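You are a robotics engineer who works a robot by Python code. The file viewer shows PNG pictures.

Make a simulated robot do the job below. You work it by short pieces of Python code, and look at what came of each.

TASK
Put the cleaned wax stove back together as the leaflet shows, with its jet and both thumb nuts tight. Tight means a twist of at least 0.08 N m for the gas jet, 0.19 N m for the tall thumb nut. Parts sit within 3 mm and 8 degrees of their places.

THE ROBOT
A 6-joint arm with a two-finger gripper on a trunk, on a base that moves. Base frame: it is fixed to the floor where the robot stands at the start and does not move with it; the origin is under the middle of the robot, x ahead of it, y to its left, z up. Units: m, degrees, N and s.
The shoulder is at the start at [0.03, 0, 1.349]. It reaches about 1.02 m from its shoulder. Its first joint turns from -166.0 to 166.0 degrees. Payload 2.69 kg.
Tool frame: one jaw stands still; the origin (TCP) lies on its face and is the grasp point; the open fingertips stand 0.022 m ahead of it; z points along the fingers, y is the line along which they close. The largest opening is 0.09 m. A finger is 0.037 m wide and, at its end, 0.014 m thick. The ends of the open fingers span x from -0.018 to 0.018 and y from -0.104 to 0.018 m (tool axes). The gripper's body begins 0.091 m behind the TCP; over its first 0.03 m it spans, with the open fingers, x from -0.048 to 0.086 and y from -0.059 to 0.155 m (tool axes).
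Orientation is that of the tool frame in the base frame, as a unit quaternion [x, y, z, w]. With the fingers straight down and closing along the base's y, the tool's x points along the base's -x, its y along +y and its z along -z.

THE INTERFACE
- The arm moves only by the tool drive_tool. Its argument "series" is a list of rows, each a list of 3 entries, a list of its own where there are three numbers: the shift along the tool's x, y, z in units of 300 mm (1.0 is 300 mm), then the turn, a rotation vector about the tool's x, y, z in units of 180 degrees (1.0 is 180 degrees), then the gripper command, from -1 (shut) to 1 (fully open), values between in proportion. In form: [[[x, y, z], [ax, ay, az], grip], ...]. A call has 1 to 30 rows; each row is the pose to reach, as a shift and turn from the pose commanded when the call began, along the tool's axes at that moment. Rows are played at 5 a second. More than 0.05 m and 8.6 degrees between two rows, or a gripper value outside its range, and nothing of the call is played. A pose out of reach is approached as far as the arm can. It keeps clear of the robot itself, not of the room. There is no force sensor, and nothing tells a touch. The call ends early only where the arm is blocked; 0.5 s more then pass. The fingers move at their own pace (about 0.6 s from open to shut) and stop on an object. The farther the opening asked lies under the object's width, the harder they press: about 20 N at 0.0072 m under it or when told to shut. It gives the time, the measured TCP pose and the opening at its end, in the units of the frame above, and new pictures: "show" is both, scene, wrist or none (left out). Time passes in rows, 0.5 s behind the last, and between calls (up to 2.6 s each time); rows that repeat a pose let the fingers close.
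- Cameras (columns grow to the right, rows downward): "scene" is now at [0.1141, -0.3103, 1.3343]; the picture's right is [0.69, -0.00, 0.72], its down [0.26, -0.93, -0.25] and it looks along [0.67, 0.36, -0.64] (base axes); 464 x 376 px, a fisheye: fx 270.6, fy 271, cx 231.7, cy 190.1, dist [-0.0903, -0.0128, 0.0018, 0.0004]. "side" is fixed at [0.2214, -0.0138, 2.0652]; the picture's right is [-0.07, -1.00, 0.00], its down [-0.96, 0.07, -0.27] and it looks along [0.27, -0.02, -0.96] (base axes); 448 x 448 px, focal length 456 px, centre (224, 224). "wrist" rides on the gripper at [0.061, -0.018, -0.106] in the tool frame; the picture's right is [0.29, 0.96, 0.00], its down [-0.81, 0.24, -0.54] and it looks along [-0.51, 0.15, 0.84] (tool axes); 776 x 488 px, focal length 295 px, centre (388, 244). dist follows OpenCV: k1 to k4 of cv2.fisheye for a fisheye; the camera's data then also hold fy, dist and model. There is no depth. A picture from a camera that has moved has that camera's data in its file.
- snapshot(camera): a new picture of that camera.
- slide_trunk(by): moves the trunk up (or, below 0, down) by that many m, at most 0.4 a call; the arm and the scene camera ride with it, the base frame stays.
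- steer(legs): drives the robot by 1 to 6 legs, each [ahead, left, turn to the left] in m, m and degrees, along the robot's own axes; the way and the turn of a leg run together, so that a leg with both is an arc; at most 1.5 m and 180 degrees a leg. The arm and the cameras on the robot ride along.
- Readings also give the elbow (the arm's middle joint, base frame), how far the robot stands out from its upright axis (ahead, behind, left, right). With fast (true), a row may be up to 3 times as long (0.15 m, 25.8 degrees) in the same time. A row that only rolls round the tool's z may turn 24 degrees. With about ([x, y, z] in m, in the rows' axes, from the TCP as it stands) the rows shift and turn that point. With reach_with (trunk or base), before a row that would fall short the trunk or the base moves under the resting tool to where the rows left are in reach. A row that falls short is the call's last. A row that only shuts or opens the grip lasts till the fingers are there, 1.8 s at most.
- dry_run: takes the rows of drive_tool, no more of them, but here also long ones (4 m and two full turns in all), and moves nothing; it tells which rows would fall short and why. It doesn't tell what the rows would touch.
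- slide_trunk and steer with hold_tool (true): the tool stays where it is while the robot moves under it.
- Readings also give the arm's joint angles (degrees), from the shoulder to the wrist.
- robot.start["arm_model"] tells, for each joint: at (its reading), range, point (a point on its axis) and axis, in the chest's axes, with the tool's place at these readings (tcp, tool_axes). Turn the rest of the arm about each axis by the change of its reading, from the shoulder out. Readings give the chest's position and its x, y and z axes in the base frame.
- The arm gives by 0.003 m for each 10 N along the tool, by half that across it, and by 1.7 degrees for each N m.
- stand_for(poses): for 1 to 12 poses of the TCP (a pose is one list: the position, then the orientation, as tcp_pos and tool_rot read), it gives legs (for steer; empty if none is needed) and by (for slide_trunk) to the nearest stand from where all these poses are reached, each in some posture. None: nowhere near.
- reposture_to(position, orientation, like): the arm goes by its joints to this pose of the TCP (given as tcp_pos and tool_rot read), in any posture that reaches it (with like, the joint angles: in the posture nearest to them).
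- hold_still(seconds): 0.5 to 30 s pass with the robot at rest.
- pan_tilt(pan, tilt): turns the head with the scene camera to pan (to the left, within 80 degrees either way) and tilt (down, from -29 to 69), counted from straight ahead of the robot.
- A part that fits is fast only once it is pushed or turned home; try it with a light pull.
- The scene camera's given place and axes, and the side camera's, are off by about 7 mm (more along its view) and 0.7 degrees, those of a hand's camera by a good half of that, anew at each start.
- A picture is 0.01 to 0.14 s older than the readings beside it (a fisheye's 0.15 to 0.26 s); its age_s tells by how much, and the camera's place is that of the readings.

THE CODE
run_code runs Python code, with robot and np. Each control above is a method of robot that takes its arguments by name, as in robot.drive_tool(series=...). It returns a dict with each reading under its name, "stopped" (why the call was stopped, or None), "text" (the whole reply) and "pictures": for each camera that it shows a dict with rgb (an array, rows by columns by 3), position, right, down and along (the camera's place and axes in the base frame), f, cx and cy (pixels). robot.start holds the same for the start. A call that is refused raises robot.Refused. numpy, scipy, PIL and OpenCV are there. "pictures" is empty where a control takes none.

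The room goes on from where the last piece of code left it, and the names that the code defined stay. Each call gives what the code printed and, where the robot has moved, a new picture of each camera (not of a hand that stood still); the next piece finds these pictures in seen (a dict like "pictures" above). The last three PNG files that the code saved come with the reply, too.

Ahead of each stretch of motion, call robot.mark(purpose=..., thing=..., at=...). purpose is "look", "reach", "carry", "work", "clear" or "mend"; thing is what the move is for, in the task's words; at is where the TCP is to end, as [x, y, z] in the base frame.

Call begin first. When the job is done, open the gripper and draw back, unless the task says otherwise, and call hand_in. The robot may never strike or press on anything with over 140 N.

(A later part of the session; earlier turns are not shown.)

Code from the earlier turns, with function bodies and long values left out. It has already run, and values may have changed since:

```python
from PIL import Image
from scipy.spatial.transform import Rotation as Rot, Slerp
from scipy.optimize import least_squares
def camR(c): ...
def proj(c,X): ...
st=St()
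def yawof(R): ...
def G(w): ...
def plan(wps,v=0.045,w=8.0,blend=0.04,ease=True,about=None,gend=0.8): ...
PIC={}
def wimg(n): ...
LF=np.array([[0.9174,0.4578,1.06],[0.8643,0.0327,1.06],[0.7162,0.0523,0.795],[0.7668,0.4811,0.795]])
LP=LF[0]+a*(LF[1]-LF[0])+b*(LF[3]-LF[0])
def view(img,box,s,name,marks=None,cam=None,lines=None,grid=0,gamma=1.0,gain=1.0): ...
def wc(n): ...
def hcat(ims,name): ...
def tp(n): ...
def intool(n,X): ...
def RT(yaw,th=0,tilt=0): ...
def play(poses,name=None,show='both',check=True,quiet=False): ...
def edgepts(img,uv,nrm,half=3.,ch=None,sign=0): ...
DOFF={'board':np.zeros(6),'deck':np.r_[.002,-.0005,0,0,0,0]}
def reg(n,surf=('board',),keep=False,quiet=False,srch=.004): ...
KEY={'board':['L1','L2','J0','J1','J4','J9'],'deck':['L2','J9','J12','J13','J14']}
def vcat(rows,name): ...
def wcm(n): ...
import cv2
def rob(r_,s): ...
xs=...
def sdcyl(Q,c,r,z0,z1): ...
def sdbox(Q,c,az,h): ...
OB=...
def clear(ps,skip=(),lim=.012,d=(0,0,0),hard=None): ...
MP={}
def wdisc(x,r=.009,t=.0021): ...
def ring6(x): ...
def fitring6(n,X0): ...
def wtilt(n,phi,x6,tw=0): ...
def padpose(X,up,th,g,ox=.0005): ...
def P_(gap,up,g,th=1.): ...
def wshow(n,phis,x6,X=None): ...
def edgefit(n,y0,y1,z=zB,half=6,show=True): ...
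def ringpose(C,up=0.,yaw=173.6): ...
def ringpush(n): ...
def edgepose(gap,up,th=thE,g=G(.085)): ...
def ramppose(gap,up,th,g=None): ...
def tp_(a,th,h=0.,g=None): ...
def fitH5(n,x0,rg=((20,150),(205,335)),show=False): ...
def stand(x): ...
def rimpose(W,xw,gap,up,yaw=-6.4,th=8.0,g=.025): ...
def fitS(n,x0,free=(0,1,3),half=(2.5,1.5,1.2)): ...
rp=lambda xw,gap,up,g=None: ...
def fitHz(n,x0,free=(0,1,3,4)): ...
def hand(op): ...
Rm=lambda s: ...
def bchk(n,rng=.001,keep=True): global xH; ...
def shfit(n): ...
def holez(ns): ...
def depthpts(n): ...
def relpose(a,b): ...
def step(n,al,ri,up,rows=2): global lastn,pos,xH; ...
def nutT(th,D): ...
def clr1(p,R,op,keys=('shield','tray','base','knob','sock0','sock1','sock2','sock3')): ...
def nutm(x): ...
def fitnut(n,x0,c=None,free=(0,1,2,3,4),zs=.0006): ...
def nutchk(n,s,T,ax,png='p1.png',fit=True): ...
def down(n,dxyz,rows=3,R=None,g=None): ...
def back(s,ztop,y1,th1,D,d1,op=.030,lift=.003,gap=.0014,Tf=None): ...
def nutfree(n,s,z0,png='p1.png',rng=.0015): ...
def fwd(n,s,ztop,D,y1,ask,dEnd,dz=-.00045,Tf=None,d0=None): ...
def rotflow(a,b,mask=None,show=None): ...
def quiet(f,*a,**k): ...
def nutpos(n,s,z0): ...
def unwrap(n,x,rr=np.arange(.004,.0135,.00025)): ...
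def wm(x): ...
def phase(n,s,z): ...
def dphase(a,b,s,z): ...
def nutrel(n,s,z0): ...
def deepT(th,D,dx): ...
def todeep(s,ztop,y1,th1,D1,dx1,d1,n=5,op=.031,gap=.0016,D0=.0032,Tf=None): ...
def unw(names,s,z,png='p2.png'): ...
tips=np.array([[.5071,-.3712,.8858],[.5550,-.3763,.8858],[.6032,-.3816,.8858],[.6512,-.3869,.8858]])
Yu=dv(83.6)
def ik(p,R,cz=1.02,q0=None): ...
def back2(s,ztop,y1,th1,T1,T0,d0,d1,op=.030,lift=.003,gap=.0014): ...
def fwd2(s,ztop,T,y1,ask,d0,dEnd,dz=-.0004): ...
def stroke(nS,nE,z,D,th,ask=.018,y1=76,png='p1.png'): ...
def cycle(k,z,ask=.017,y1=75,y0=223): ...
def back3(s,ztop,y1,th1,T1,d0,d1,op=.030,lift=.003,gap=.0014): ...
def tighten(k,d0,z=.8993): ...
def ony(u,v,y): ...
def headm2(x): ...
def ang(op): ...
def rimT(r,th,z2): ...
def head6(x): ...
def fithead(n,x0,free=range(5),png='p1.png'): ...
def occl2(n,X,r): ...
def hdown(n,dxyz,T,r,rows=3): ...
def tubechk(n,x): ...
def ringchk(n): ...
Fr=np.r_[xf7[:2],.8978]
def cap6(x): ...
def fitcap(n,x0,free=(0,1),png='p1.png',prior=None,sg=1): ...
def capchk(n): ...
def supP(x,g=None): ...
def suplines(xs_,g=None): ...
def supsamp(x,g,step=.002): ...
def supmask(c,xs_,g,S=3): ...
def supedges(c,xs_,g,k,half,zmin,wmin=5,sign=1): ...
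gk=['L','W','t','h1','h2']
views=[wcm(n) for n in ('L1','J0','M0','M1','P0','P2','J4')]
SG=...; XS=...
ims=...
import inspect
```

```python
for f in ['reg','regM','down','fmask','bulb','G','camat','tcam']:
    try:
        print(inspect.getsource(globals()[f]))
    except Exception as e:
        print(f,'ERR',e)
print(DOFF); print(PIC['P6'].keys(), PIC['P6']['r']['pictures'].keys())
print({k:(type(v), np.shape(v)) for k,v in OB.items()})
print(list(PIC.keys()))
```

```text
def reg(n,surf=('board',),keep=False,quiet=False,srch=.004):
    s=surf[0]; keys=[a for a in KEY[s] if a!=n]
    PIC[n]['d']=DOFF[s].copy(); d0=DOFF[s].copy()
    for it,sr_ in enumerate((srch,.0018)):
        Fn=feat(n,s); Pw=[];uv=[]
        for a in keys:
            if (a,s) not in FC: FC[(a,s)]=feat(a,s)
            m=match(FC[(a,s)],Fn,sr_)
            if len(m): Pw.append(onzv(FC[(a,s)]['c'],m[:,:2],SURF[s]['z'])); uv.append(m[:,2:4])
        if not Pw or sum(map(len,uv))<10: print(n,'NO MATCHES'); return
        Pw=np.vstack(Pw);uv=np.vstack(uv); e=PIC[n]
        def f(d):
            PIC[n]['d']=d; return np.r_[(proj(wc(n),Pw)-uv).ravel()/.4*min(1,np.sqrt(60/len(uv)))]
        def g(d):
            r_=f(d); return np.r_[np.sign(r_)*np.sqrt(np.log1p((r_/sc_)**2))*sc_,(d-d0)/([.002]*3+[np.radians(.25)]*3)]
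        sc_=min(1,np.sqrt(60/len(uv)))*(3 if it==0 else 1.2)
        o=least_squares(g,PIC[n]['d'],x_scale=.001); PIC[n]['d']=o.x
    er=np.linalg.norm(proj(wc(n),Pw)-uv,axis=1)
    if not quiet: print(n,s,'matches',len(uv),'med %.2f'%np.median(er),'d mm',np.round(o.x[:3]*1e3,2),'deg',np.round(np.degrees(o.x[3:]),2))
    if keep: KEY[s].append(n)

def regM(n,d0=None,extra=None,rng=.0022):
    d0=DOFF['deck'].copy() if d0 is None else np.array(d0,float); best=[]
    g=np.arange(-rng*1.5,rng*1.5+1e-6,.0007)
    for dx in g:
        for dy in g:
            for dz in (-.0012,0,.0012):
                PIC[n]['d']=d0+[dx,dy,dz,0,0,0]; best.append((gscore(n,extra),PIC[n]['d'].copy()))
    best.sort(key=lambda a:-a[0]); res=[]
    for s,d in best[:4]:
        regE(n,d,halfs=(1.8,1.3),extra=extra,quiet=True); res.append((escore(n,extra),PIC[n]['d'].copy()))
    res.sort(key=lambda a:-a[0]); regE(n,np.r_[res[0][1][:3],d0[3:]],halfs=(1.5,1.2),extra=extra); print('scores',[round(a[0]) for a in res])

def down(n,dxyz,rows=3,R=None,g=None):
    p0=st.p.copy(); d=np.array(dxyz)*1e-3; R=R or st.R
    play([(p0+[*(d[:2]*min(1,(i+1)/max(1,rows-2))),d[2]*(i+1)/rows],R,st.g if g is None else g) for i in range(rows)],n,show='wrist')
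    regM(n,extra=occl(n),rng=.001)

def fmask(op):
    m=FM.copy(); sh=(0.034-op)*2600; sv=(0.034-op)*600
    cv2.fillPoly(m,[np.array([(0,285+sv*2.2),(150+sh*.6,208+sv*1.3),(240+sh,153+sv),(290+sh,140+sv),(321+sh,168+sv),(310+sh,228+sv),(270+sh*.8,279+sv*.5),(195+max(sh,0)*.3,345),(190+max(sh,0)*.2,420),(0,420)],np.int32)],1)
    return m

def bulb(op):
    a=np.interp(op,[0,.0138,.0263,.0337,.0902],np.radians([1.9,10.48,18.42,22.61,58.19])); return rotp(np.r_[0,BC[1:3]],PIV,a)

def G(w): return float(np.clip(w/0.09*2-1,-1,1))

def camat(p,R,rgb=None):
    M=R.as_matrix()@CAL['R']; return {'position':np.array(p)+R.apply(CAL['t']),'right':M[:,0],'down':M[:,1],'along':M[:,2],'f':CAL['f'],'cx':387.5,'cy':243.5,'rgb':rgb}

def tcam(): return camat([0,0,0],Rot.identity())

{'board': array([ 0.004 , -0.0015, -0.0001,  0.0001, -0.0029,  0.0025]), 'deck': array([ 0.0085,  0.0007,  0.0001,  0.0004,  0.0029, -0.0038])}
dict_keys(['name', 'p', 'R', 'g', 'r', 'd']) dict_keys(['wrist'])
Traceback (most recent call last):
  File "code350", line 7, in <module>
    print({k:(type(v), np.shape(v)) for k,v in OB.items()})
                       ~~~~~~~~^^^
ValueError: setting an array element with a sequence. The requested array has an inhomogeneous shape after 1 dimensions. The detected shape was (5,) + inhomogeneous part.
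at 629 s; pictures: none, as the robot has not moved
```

```python
print(OB); print(list(PIC.keys())); print(KEY)
rs=robot.snapshot(camera='side')['pictures']['side']; rc=robot.snapshot(camera='scene')['pictures']['scene']
a=view(rs['rgb'],(0,0,448,448),2,None); b=view(rc['rgb'],(0,0,464,376),2,None); hcat([a,b],'p1.png')
Image.fromarray(wimg('P6')).save('p2.png')
```

```text
{'base': ('c', array([0.5851, 0.2001, 0.    ]), 0.116, 0.79, 0.844), 'tray': ('c', array([0.5851, 0.2001, 0.    ]), 0.08, 0.79, 0.86), 'shield': ('c', array([0.5851, 0.2001, 0.    ]), 0.0436, 0.79, 0.8946), 'sL': ('c', array([0.5885, 0.2635, 0.8838]), 0.003, 0.79, 0.8837), 'sR': ('c', array([0.5813, 0.1366, 0.8837]), 0.003, 0.79, 0.8837), 'knob': ('c', (0.6796, 0.1947), 0.013, 0.79, 0.865), 'board': ('b', array([ 0.5178, -0.2329,  0.8   ]), -6.4, array([0.17, 0.23, 0.01])), 'bench': ('b', array([ 0.6386, -0.0152,  0.7795]), -6.4, array([0.3 , 0.7 , 0.02])), 'sock0': ('b', array([0.6554, 0.263 , 0.85  ]), 41.8, array([0.014 , 0.0055, 0.01  ])), 'sock1': ('b', array([0.5222, 0.2704, 0.85  ]), 131.8, array([0.014 , 0.0055, 0.01  ])), 'sock2': ('b', array([0.5148, 0.1372, 0.85  ]), 221.8, array([0.014 , 0.0055, 0.01  ])), 'sock3': ('b', array([0.648 , 0.1298, 0.85  ]), 311.8, array([0.014 , 0.0055, 0.01  ])), 'sup0': ('b', array([ 0.5034, -0.404 ,  0.877 ]), -6.4, array([0.003, 0.034, 0.009])), 'sup1': ('b', array([ 0.5513, -0.4091,  0.877 ]), -6.4, array([0.003, 0.034, 0.009])), 'sup2': ('b', array([ 0.5995, -0.4144,  0.877 ]), -6.4, array([0.003, 0.034, 0.009])), 'sup3': ('b', array([ 0.6475, -0.4197,  0.877 ]), -6.4, array([0.003, 0.034, 0.009])), 'peg0': ('c', (0.3844, -0.2136), 0.006, 0.79, 0.8233), 'peg1': ('c', (0.3794, -0.2584), 0.006, 0.79, 0.8233), 'nR': ('c', array([0.5815, 0.1368, 0.8837]),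 0.0124, 0.889, 0.8993), 'leg0': ('b', array([ 0.501 , -0.4259,  0.845 ]), -6.4, array([0.007, 0.015, 0.04 ])), 'leg1': ('b', array([ 0.5489, -0.431 ,  0.845 ]), -6.4, array([0.007, 0.015, 0.04 ])), 'leg2': ('b', array([ 0.5971, -0.4363,  0.845 ]), -6.4, array([0.007, 0.015, 0.04 ])), 'leg3': ('b', array([ 0.6451, -0.4416,  0.845 ]), -6.4, array([0.007, 0.015, 0.04 ])), 'nL': ('c', array([0.5885, 0.2635, 0.8838]), 0.0124, 0.889, 0.8994), 'headS': ('c', array([0.5854, 0.2001, 0.8978]), 0.029, 0.87, 0.9037)}
['L1', 'L2', 'L3', 'J0', 'J1', 'J1b', 'J2', 'J3', 'J4', 'J5', 'J6', 'J7', 'J8', 'J9', 'J10', 'J11', 'J12', 'J13', 'J14', 'J15', 'J16', 'J17', 'J18', 'J19', 'J20', 'J21', 'J22', 'J23', 'J24', 'J25', 'J26', 'J27', 'J28', 'C0', 'C1', 'C2', 'J12b', 'J24b', 'J28b', 'T0', 'T1', 'T2', 'T3', 'T4', 'T5', 'T6', 'T7', 'T8', 'C0b', 'S0', 'S1', 'S2', 'S3', 'S4', 'S5', 'S6', 'S7', 'S8', 'S9', 'S10', 'S11', 'I0', 'I1', 'I2', 'I3', 'I4', 'I5', 'I6', 'K0', 'K1', 'tmp', 'K2', 'K3', 'K4', 'K5', 'U0', 'U1', 'U2', 'U3', 'U4', 'W0', 'W1', 'W2', 'W3', 'W4', 'W5', 'W6', 'W7', 'A0', 'A1', 'A2', 'A3', 'A4', 'A5', 'A6', 'A7', 'A8', 'A9', 'A10', 'A11', 'A12', 'A13', 'A14', 'A15', 'A16', 'B0', 'B1', 'B2', 'B3', 'B4', 'B5', 'B6', 'B7', 'B8', 'B9', 'B10', 'B11', 'R0', 'R1', 'R2', 'R3', 'R4', 'R5', 'R6', 'R7', 'R8', 'R9', 'R10', 'R11', 'R12', 'R13', 'R14', 'R15', 'R16', 'R17', 'R18', 'R19', 'R20', 'R21', 'R22', 'R23', 'R24', 'R25', 'R26', 'R27', 'R28', 'R29', 'R30', 'R31', 'R32', 'R33', 'R34', 'R35', 'R36', 'R37', 'R38', 'R39', 'R40', 'R41', 'R42', 'R43', 'N0', 'N1', 'N2', 'N3', 'N4', 'N5', 'N6', 'N7', 'N8', 'N9', 'N10', 'N11', 'N12', 'N13', 'N14', 'N15', 'N16', 'N17', 'N18', 'N19', 'N20', 'N21', 'N22', 'N23', 'N24', 'N25', 'N26', 'N27', 'N28', 'N29', 'N30', 'N31', 'N32', 'N33', 'N34', 'N35', 'M0', 'M1',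 'M2', 'M3', 'M4', 'M5', 'M6', 'M7', 'M8', 'M9', 'M10', 'M3a', 'M3b', 'M4a', 'M4b', 'M5a', 'M5b', 'M6a', 'M6b', 'M7a', 'M7b', 'M8a', 'M8b', 'M9a', 'M9b', 'M10a', 'M10b', 'M11a', 'M11b', 'M12', 'M13a', 'M13b', 'M13c', 'H0', 'H1', 'H2', 'H3', 'H4', 'H5', 'H6', 'F0', 'F1', 'F2', 'F3', 'F4', 'F5', 'F6', 'F7', 'P0', 'P1', 'P2', 'P3', 'P4', 'P5', 'P6']
{'board': ['L1', 'L2', 'J0', 'J1', 'J4', 'J9', 'S7', 'K0', 'A0'], 'deck': ['L2', 'J9', 'J12', 'J13', 'J14', 'C2']}
at 629 s; pictures: p1.png, p2.png
```

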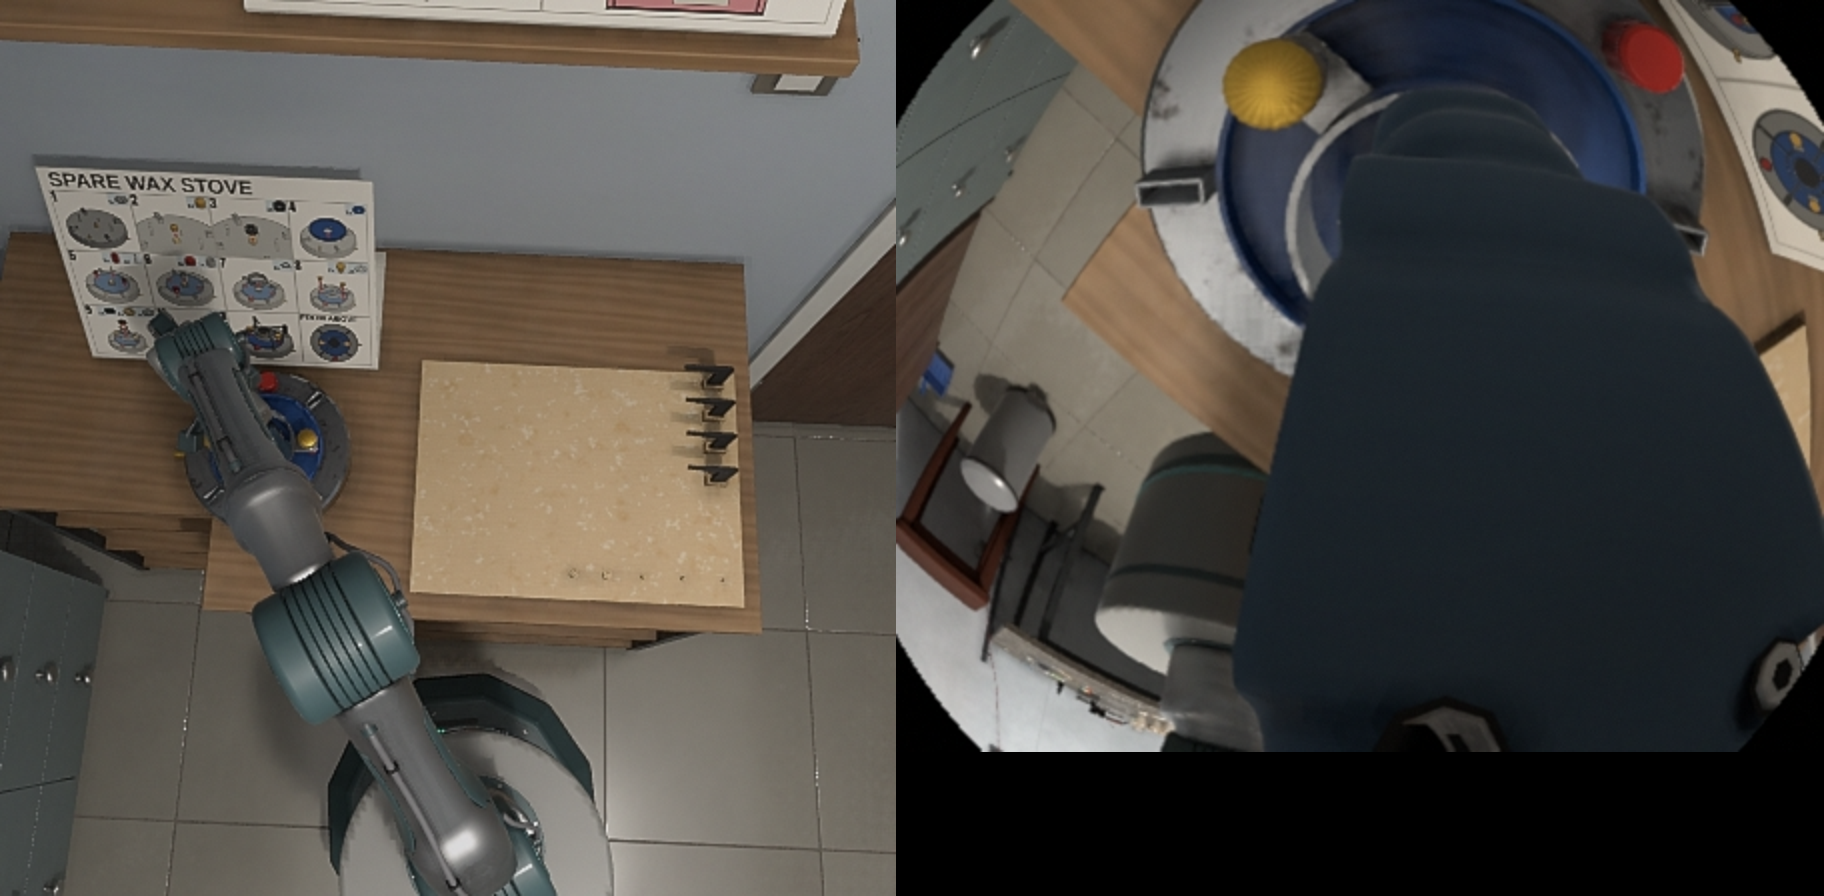

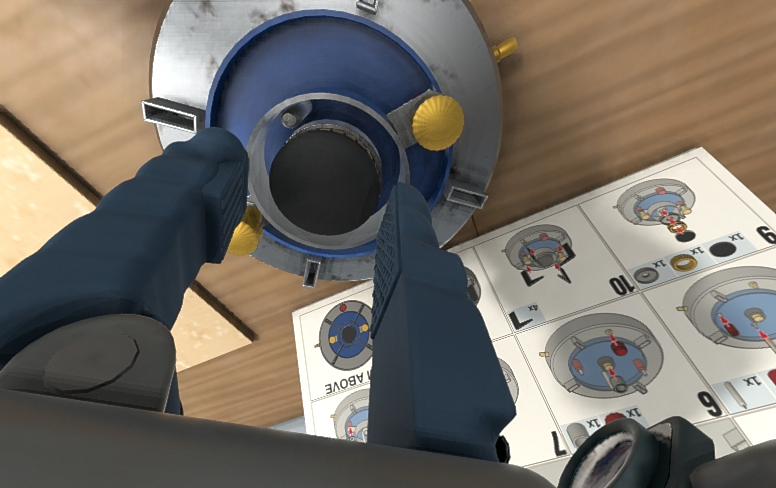

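```python
a=view(wimg('P6'),(480,210,660,340),5,None).rotate(160,expand=True); b=view(rs['rgb'],(110,150,195,190),10,None); hcat([a,b],'p1.png')
ims=[Image.fromarray(wimg(n)) for n in ['L1','L2','L3','K0']]
vcat([hcat(ims[:2],'p2.png'),hcat(ims[2:],'p2.png')],'p2.png') if False else None
W=Image.new('RGB',(1552,976))
for i,im in enumerate(ims): W.paste(im,((i%2)*776,(i//2)*488))
W.save('p2.png')
```

```text
at 629 s; pictures: p1.png, p2.png
```

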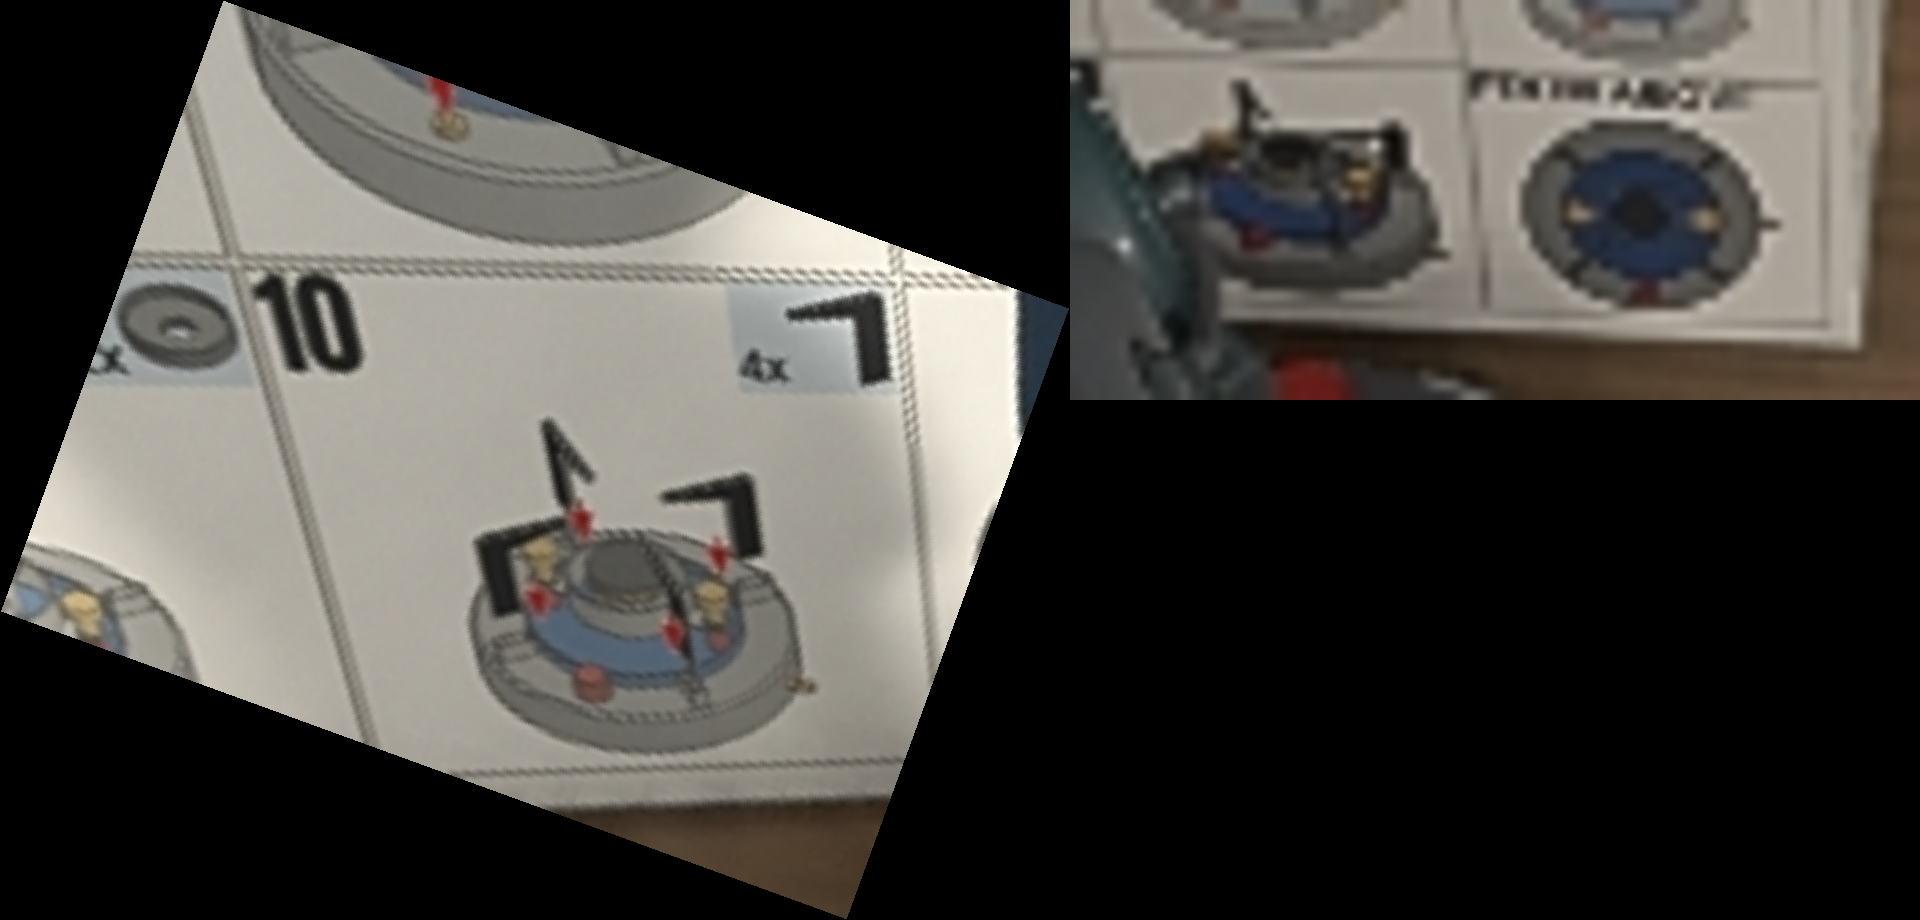

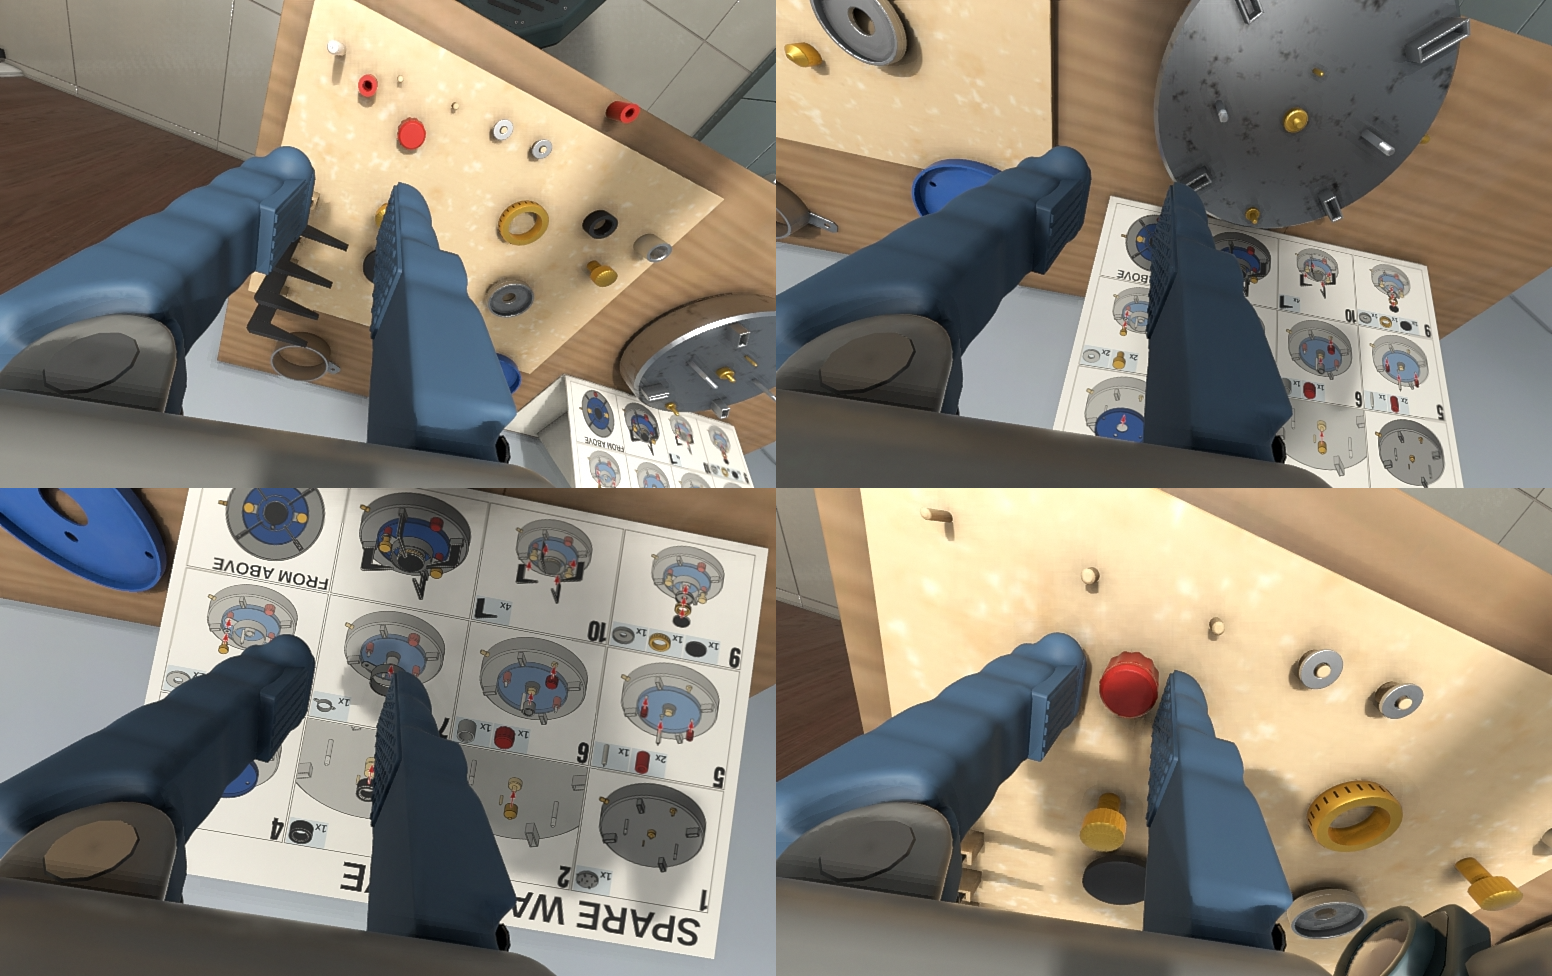

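```python
ops=sorted([(round(PIC[n]['r']['opening']*1e3,1),n) for n in PIC if 'wrist' in PIC[n]['r']['pictures']])
print('MP',MP); print('LF',LF); print('LP',LP)
ims=[view(wimg(n),(280,130,480,380),3,None,grid=20,gamma=.6) for n in ['J3','T2','W2']]
hcat(ims,'p1.png')
ims=[view(wimg(n),(280,130,480,380),3,None,grid=20,gamma=.6) for n in ['I2','T0','J2']]
hcat(ims,'p2.png')
```

```text
MP {'up_near': array([ 0.0131, -0.0187, -0.0338]), 'lo_near': array([ 0.0127, -0.0047, -0.0051]), 'up_far': array([-0.0136, -0.0183, -0.0343])}
LF [[0.9174 0.4578 1.06  ]
 [0.8643 0.0327 1.06  ]
 [0.7162 0.0523 0.795 ]
 [0.7668 0.4811 0.795 ]]
LP [[0.9013 0.4516 1.0335]
 [0.8991 0.4339 1.0335]
 [0.8968 0.4161 1.0335]
 ...
 [0.7237 0.0993 0.803 ]
 [0.7215 0.0815 0.803 ]
 [0.7193 0.0638 0.803 ]]
at 629 s; pictures: p1.png, p2.png
```

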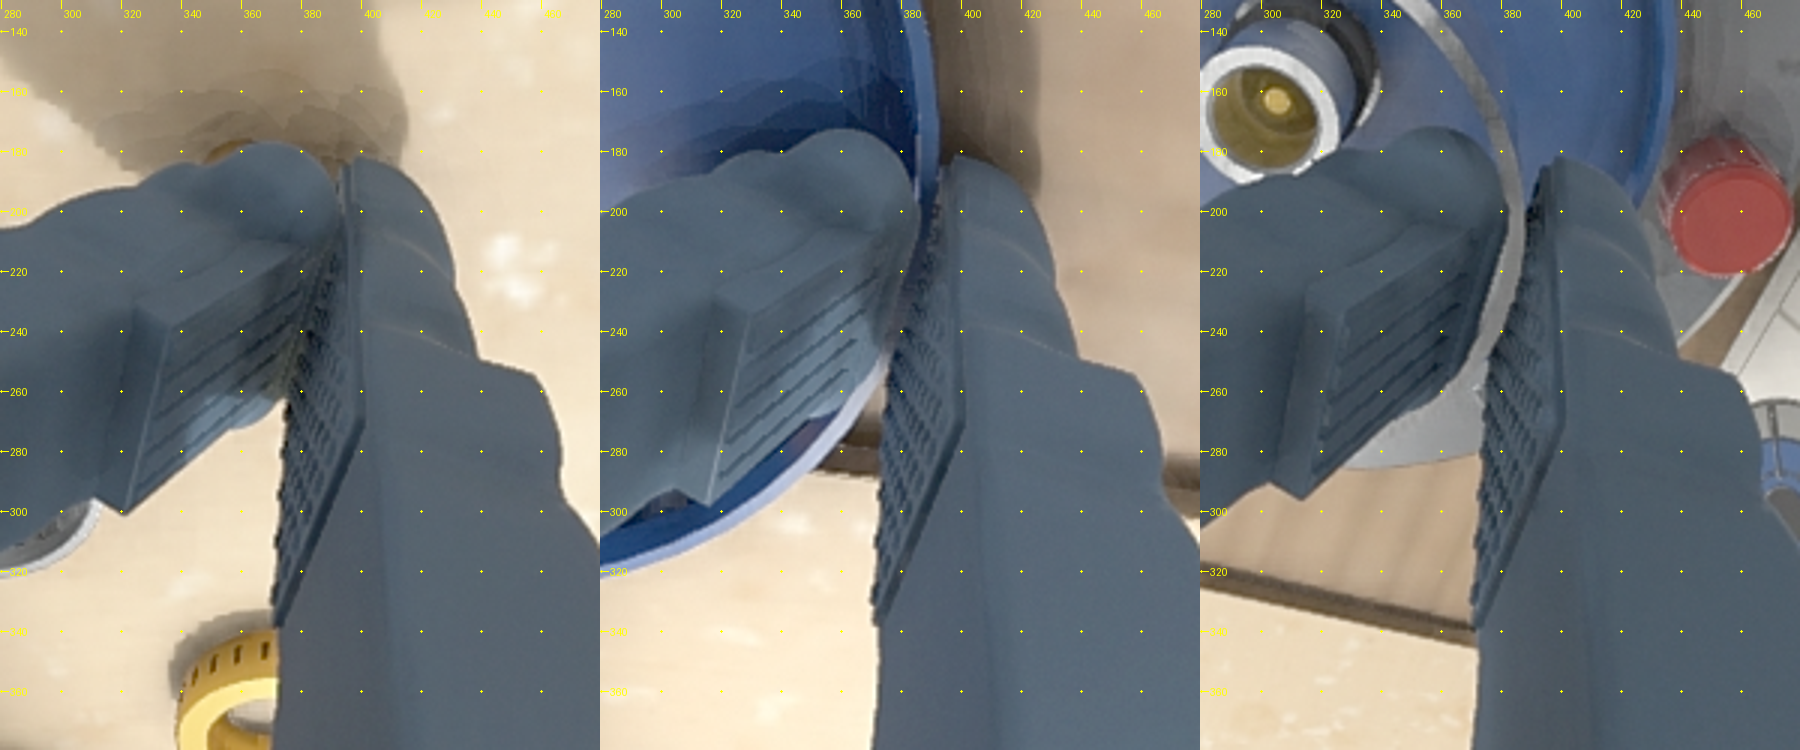

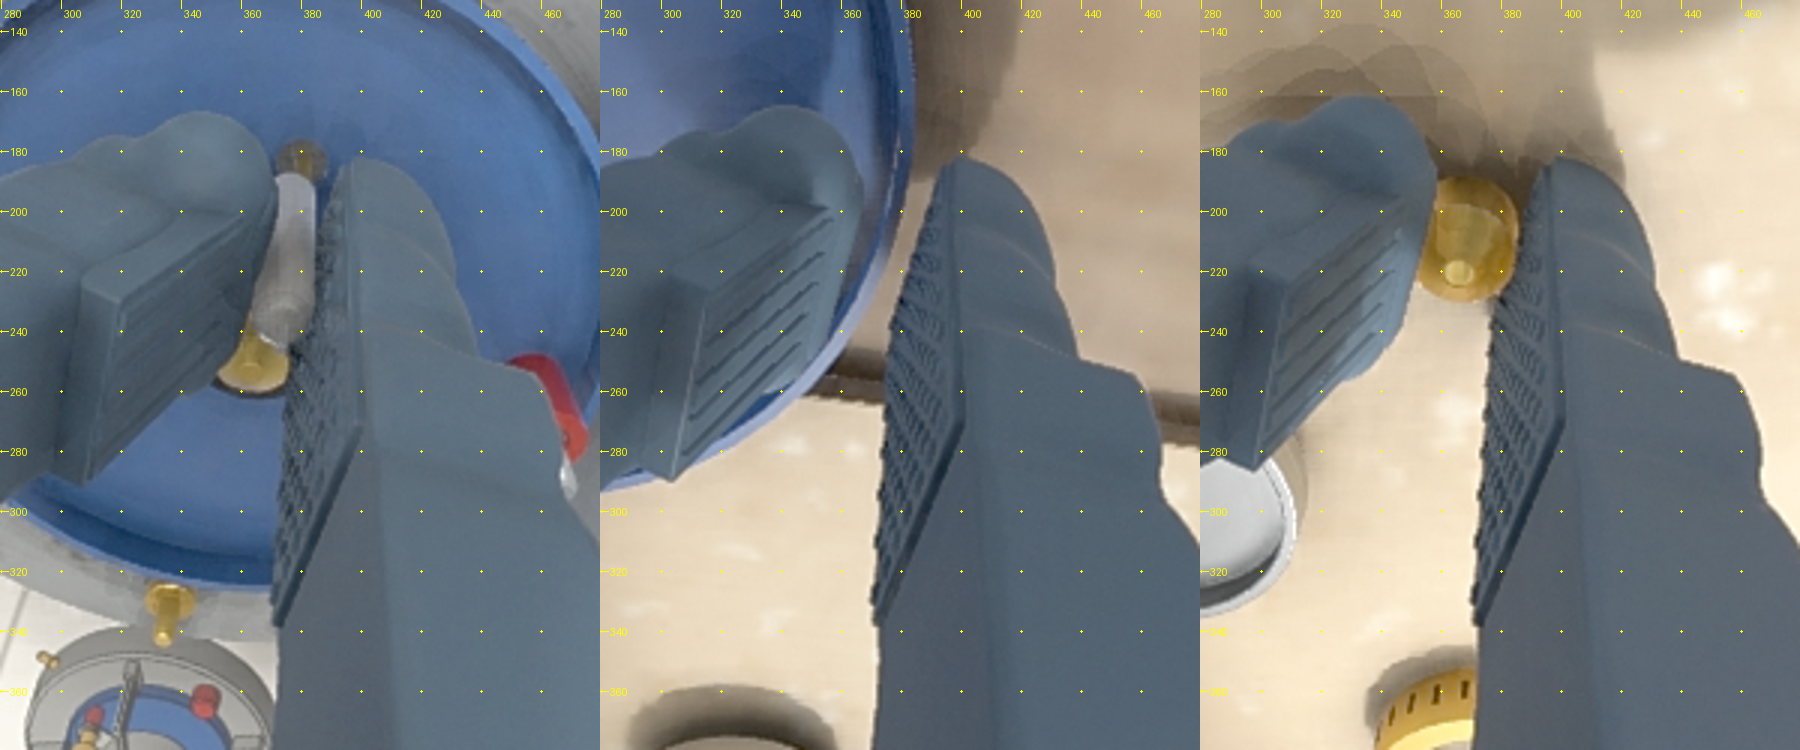

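```python
def legtop(x): return np.array(x[:3])+SG['W']/2*np.r_[np.cos(x[3]*10),np.sin(x[3]*10),0]
for k in range(4):
    x=XS[k]; a=np.r_[np.cos(x[3]*10),np.sin(x[3]*10),0]
    OB['sup%d'%k]=('b',x[:3]+a*SG['L']/2-[0,0,.008],-6.4,np.array([.0025,SG['L']/2,.008]))
    OB['leg%d'%k]=('b',legtop(x)-[0,0,.038],-6.4,np.array([.0025,SG['W']/2,.038]))
    OB['std%d'%k]=('b',np.r_[legtop(x)[:2],.818],-6.4,np.array([.008,.016,.009]))
dBo=np.array([.0037,-.0013,0])
Rg=RT(-96.4); pg=legtop(XS[0])-Rg.apply([0,-.0095,-.012])-dBo
print(pg, ik(pg,Rg,1.02))
ps=plan([(st.p+[-.01,-.05,.025],None,None),(pg+[0,.01,.085],Rg,G(.020)),(pg+[0,0,.045],Rg,None,.025),(pg,Rg,None,.014)],blend=[.03,.03,.015])
clear(ps,d=dBo)
for q in ps: print(np.round(q[0],4),round(yawof(q[1]),1),round((q[2]+1)*45,1))
```

```text
[ 0.5072 -0.4282  0.8742] (array([40., 38.,  0., 91.,  0., 51., 57.]), 0.0)
21 rows; fix-leg0 6.0@17, fix-sup0 6.0@17, mov-sup0 8.0@19, mov-leg0 8.0@19
[0.5942 0.1984 0.9491] -48.0 61.0
[0.587  0.1583 0.9623] -49.1 59.8
[0.581  0.1156 0.9633] -52.4 56.3
[0.5751 0.0729 0.9629] -55.9 52.6
[0.5692 0.0302 0.9626] -59.5 48.9
[ 0.5633 -0.0125  0.9623] -63.0 45.1
[ 0.5574 -0.0551  0.962 ] -66.5 41.4
[ 0.5515 -0.0978  0.9616] -70.0 37.7
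[ 0.5456 -0.1405  0.9613] -73.5 34.0
[ 0.5397 -0.1832  0.961 ] -77.0 30.2
[ 0.5338 -0.2259  0.9607] -80.6 26.5
[ 0.5278 -0.2686  0.9603] -84.1 22.8
[ 0.5219 -0.3113  0.96  ] -87.6 20.0
[ 0.516  -0.354   0.9597] -91.1 20.0
[ 0.5102 -0.3962  0.959 ] -94.6 20.0
[ 0.5072 -0.4215  0.9444] -96.4 20.0
[ 0.5072 -0.4268  0.9228] -96.4 20.0
[ 0.5072 -0.4282  0.9071] -96.4 20.0
[ 0.5072 -0.4282  0.8936] -96.4 20.0
[ 0.5072 -0.4282  0.8802] -96.4 20.0
[ 0.5072 -0.4282  0.8742] -96.4 20.0
at 629 s; pictures: none, as the robot has not moved
```

```python
robot.mark(purpose='reach',thing='pan support',at=[float(a) for a in pg])
r=play(ps,'Q0',show='wrist')
reg('Q0',('board',))
c=wc('Q0'); a=view(c['rgb'],(0,0,776,488),1.5,None,cam=c,lines=suplines(XS)); b=view(c['rgb'],(290,90,470,330),3,None,gamma=.6); hcat([a,b],'p1.png')
```

```text
t 634.4 tcp [ 0.5096 -0.4306  0.8753] yaw -96.8 err mm [ 2.4 -2.4  1.1] rot err [ 0.    0.   -0.41] open 0.0198 J [39.7, 37.5, 0.0, 91.2, 0.1, 51.1, 57.0] chestz 1.0208 stop None
Q0 board matches 459 med 0.29 d mm [ 3.5  -2.43  0.05] deg [-0.02 -0.2  -0.01]
at 634 s; pictures: scene, wrist, side, p1.png
```

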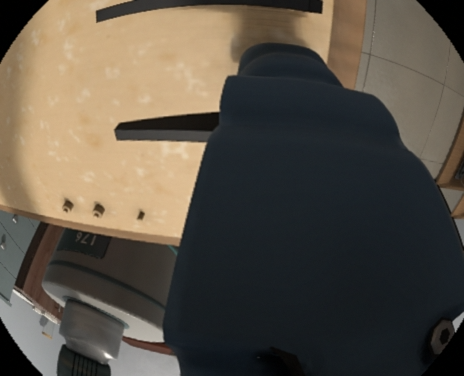

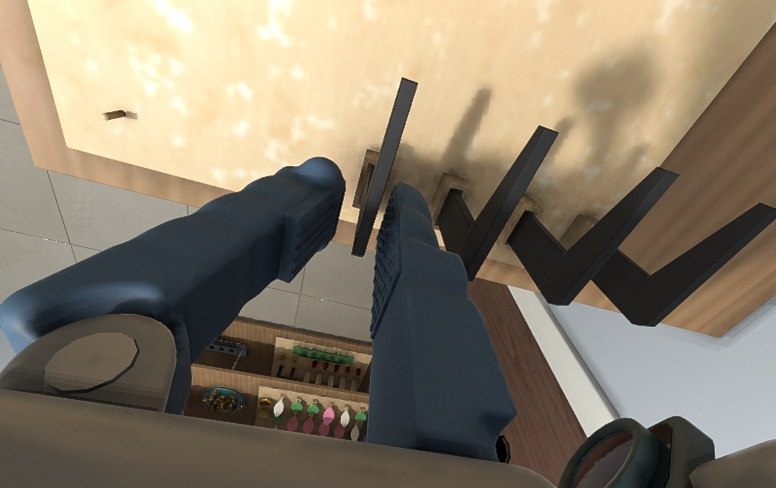

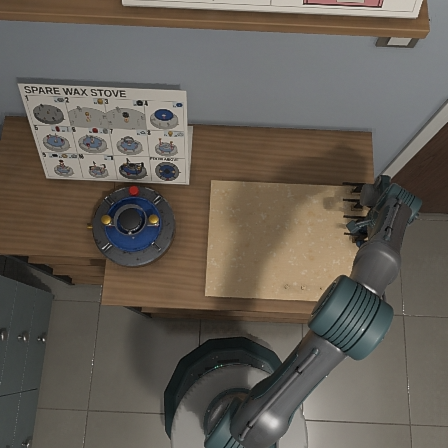

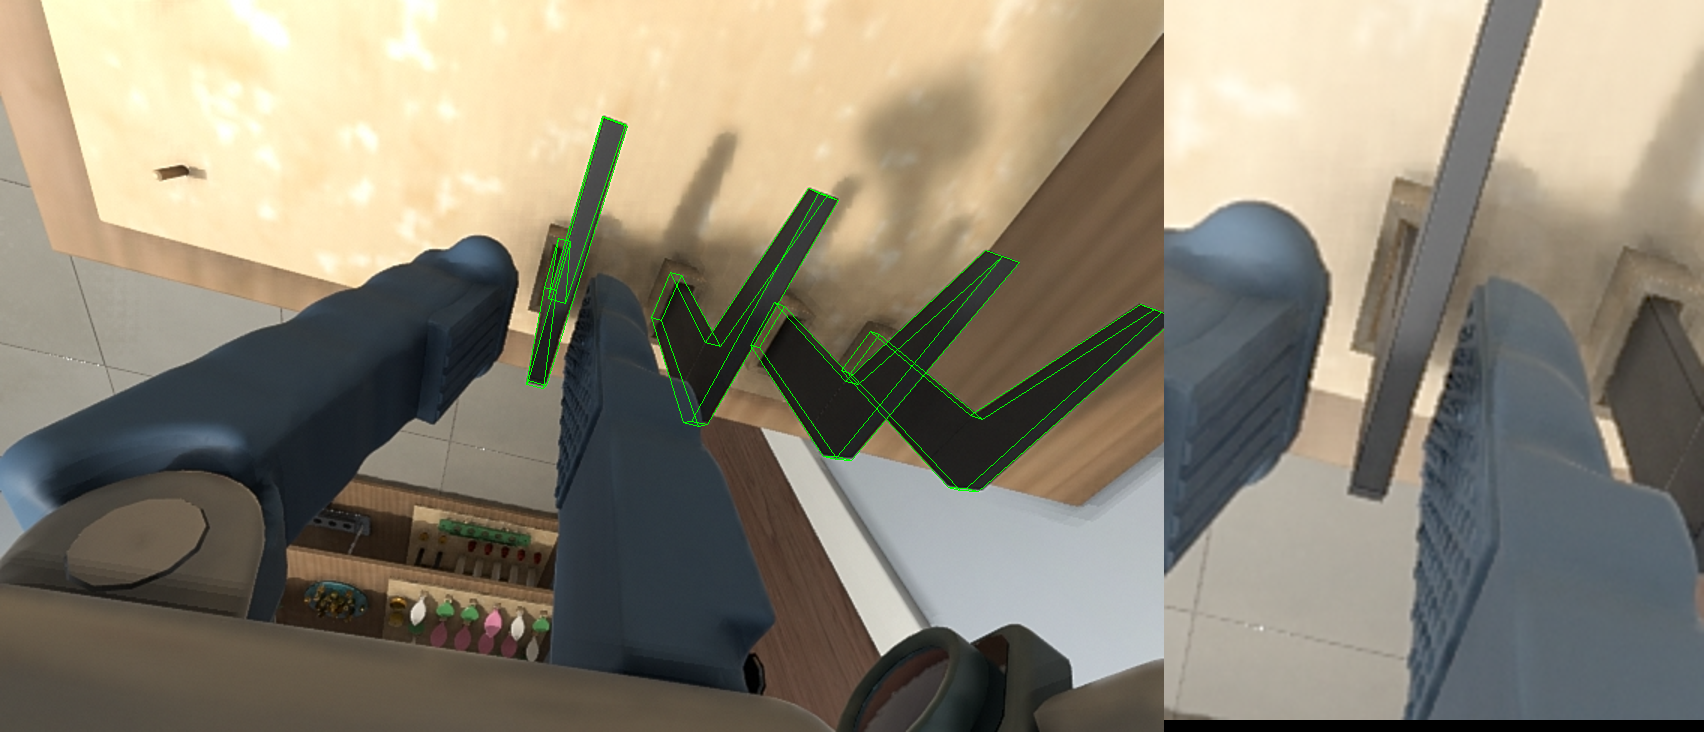

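```python
def supfit(cams,xs_,k,free,g=None,zmin=.83,halfs=(3,2,1.3),prior=None,verbose=True,gfree=()):
    g=dict(g or SG); xs_=[x.copy() for x in xs_]; free=list(free); x0=xs_[k].copy()
    for half in halfs:
        E=[(c,)+supedges(c,xs_,g,k,half,zmin) for c in cams]
        def f(q):
            y=xs_[k].copy(); y[free]=q[:len(free)]; gg=dict(g); gg.update(zip(gfree,q[len(free):])); P_,_=supsamp(y,gg)
            r_=np.concatenate([((proj(c,P_[i])-p)*n).sum(1) for c,i,p,n in E if len(i)]); r_=rob(r_,.3*half/1.3)
            return r_ if prior is None else np.r_[r_,(y-x0)/prior*.3]
        o=least_squares(f,np.r_[xs_[k][free],[g[a] for a in gfree]],x_scale=.001); xs_[k][free]=o.x[:len(free)]; g.update(zip(gfree,o.x[len(free):]))
    if verbose: print('sup',k,'n',len(o.fun),'med %.2f'%np.median(abs(o.fun)),'dxyz',np.round((xs_[k]-x0)[:3]*1e3,2),'ang',np.round(np.degrees(xs_[k][3:]*10),2),{a:round(g[a]*1e3,2) for a in gfree})
    return xs_[k],g,E
c=wcm('Q0'); XQ=[]
for k in range(4):
    x,_,E=supfit([c],XS,k,[0,1,3]); XQ.append(x)
print(np.round(intool('Q0',legtop(XQ[0]))*1e3,2), yawof(tp('Q0')[1]), np.degrees(XQ[0][3]*10)-180)
print(tp('Q0')[1].apply([0,0,1]))
```

```text
sup 0 n 86 med 0.14 dxyz [-0.08  0.19  0.  ] ang [83.56  0.    0.  ] {}
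sup 1 n 81 med 0.10 dxyz [-0.12  0.24  0.  ] ang [83.45  0.    0.  ] {}
sup 2 n 97 med 0.10 dxyz [-0.2   0.11  0.  ] ang [83.31  0.    0.  ] {}
sup 3 n 95 med 0.09 dxyz [ 0.6  -0.07  0.  ] ang [83.51  0.    0.  ] {}
[  1.32  -9.48 -11.98] -96.4130802776092 -96.4402020976425
[ 0.0035 -0.0004 -1.    ]
at 634 s; pictures: none, as the robot has not moved
```

```python
def supgrip(n,x,name,fx=.3):
    T=intool(n,legtop(x)); sh=st.R.apply([T[0]*fx,T[1]+.0029,0]); p=st.p+sh
    print('T',np.round(T*1e3,2),'shift',np.round(sh*1e3,2))
    ps=[(st.p+sh*.65,st.R,G(.013)),(p,st.R,G(.011)),(p,st.R,G(.011)),(p,st.R,-1.),(p,st.R,-1.)]
    ps=[(st.p+sh*.65,st.R,st.g),(p,st.R,G(.013)),(p,st.R,-1.),(p,st.R,-1.)]
    return play(ps,name,show='wrist')
r=supgrip('Q0',XQ[0],'Q1')
DOFF['board']=PIC['Q0']['d'].copy(); reg('Q1',('board',))
c=wcm('Q1'); x,_,E=supfit([c],XQ,0,[0,1,3]); print(np.round(intool('Q1',legtop(x))*1e3,2), yawof(tp('Q1')[1]), np.degrees(x[3]*10)-180)
a=view(c['rgb'],(290,60,490,330),3,None,cam=c,lines=suplines([x]),gamma=.6); b=view(c['rgb'],(290,60,490,330),3,None,gamma=.6); hcat([a,b],'p1.png')
```

```text
T [  1.32  -9.48 -11.98] shift [-6.49  1.13  0.  ]
t 635.8 tcp [ 0.5027 -0.429   0.8741] yaw -96.8 err mm [ 2.  -1.9 -0.1] rot err [ 0.    0.   -0.41] open 0.0048 J [40.0, 36.8, 0.0, 92.4, 0.1, 50.7, 56.7] chestz 1.0208 stop None
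Q1 board matches 529 med 0.30 d mm [ 3.45 -2.37  0.76] deg [ 0.1  -0.15 -0.01]
sup 0 n 42 med 0.17 dxyz [-0.25  0.22  0.  ] ang [83.65  0.    0.  ] {}
[  1.08  -3.14 -11.25] -96.41019504541639 -96.34839240879626
at 636 s; pictures: scene, wrist, side, p1.png
```

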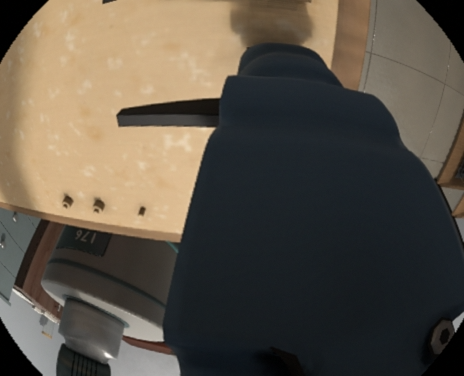

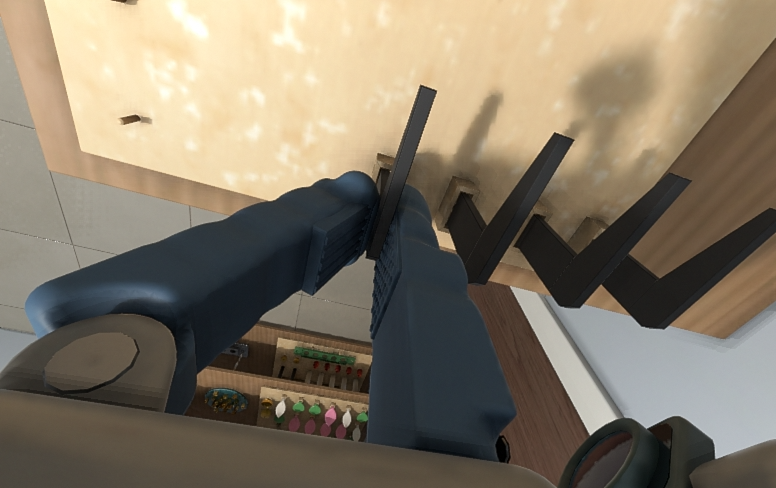

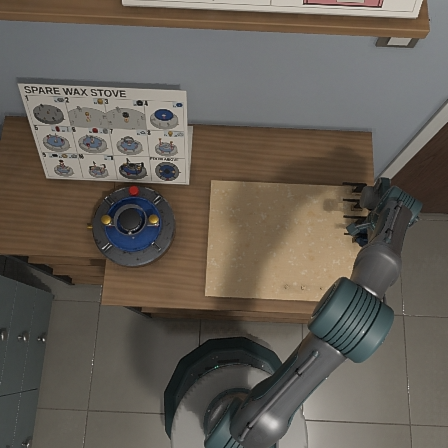

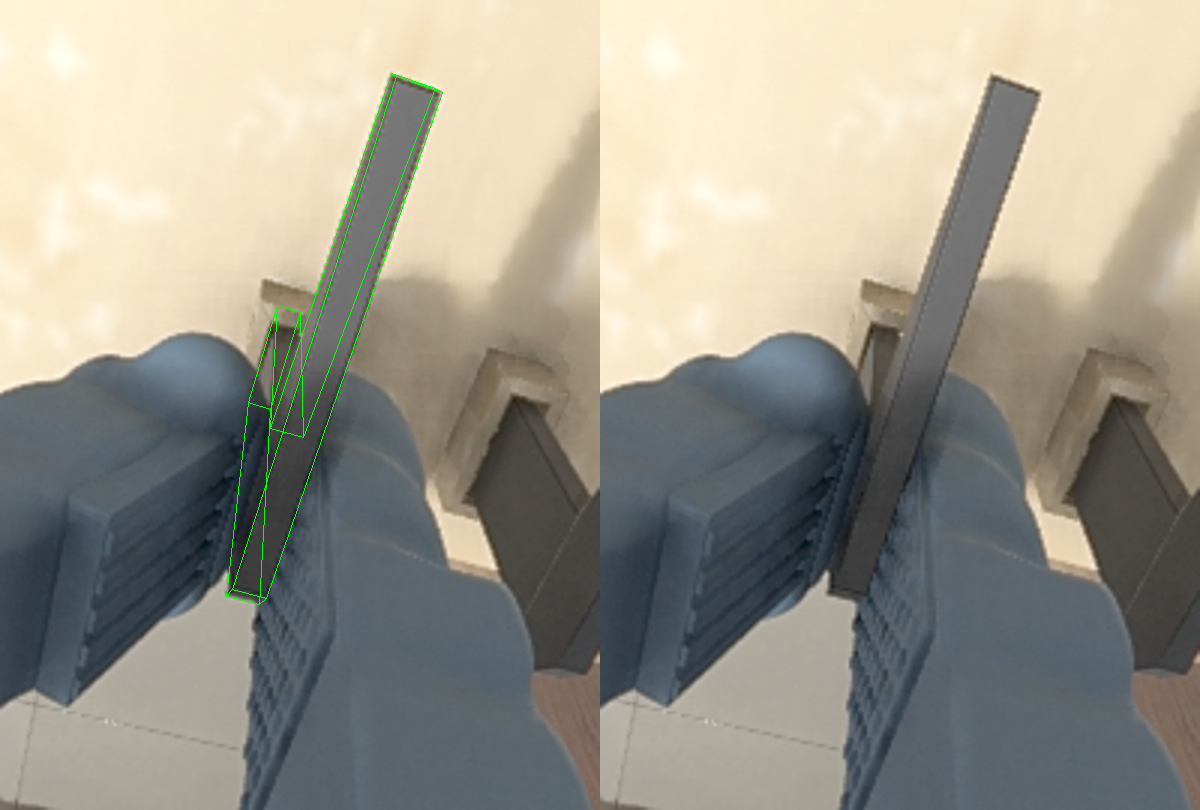

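```python
def suptool(n,x):
    "support's pose parameters in the tool frame -> points"
    p,R=tp(n); P_,_=supsamp(x,SG); return R.inv().apply(P_-p)
def clearheld(ps,Pt,skip=(),lim=.015,d=(0,0,0)):
    best={}
    for i,(p,R,g) in enumerate(ps):
        Q=p+np.array(d)+R.apply(Pt)
        for k,o in OB.items():
            if k in skip: continue
            s=(sdcyl(Q,*o[1:]) if o[0]=='c' else sdbox(Q,*o[1:])).min()
            if s<best.get(k,(9,))[0]: best[k]=(s,i)
    print('held:',', '.join('%s %.1f@%d'%(k,v[0]*1e3,v[1]) for k,v in sorted(best.items(),key=lambda a:a[1][0]) if v[0]<lim))
CS0=np.array([.5849,.2000]); AZ0=41.85
def sock(k,z=.860): return np.r_[CS0+.0943*np.array([np.cos(np.radians(AZ0+90*k)),np.sin(np.radians(AZ0+90*k))]),z]
xg=x.copy(); Pt=suptool('Q1',xg); TS=intool('Q1',legtop(xg)); TF=intool('Q1',legtop(xg)-[0,0,SG['H']]); print(TS,TF)
for k_ in ('sup0','leg0'): OB.pop(k_)
dDe=np.array([.0074,.0004,-.0003])
Rs=RT(AZ0+.15); p1=sock(0,.865)-Rs.apply(TF)-dDe; print(p1,ik(p1,Rs,1.02))
p0=st.p.copy()
ps=plan([(p0+[0,0,.04],None,None,.016),(p0+[.012,.07,.11],RT(-85),None),(p1+[-.004,-.02,.066],Rs,None),(p1+[0,0,.03],Rs,None,.025),(p1,Rs,None,.012)],blend=[.012,.04,.03,.012])
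clear(ps,d=dDe); clearheld(ps,Pt,d=dDe,skip=('std0','board'))
for q in ps: print(np.round(q[0],4),round(yawof(q[1]),1),round((q[2]+1)*45,1))
```

```text
[ 0.0011 -0.0031 -0.0112] [ 0.0009 -0.0033  0.0646]
[0.6462 0.2656 0.9299] (array([-28.,  45.,   0.,  68.,   0.,  67., -14.]), 0.0)
26 rows;
held: sock0 5.0@25, tray 5.9@25
[ 0.5007 -0.4271  0.8828] -96.4 0.0
[ 0.5007 -0.4271  0.8984] -96.4 0.0
[ 0.5013 -0.4233  0.9166] -95.8 0.0
[ 0.5062 -0.3947  0.9466] -91.1 0.0
[ 0.5122 -0.3613  0.974 ] -85.4 0.0
[ 0.5201 -0.3225  0.9848] -77.7 0.0
[ 0.5281 -0.2855  0.9856] -69.9 0.0
[ 0.536  -0.2485  0.9863] -62.1 0.0
[ 0.544  -0.2115  0.987 ] -54.3 0.0
[ 0.5519 -0.1745  0.9877] -46.5 0.0
[ 0.5598 -0.1376  0.9884] -38.7 0.0
[ 0.5678 -0.1006  0.9892] -31.0 0.0
[ 0.5757 -0.0636  0.9899] -23.2 0.0
[ 0.5837 -0.0267  0.9906] -15.4 0.0
[0.5916 0.0103 0.9913] -7.6 0.0
[0.5996 0.0473 0.992 ] 0.2 0.0
[0.6075 0.0843 0.9927] 8.0 0.0
[0.6155 0.1212 0.9934] 15.8 0.0
[0.6234 0.1582 0.9942] 23.6 0.0
[0.6314 0.1952 0.9949] 31.4 0.0
[0.6393 0.232  0.994 ] 39.0 0.0
[0.6441 0.255  0.9789] 42.0 0.0
[0.6459 0.264  0.9599] 42.0 0.0
[0.6462 0.2656 0.9468] 42.0 0.0
[0.6462 0.2656 0.9351] 42.0 0.0
[0.6462 0.2656 0.9299] 42.0 0.0
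at 636 s; pictures: none, as the robot has not moved
```

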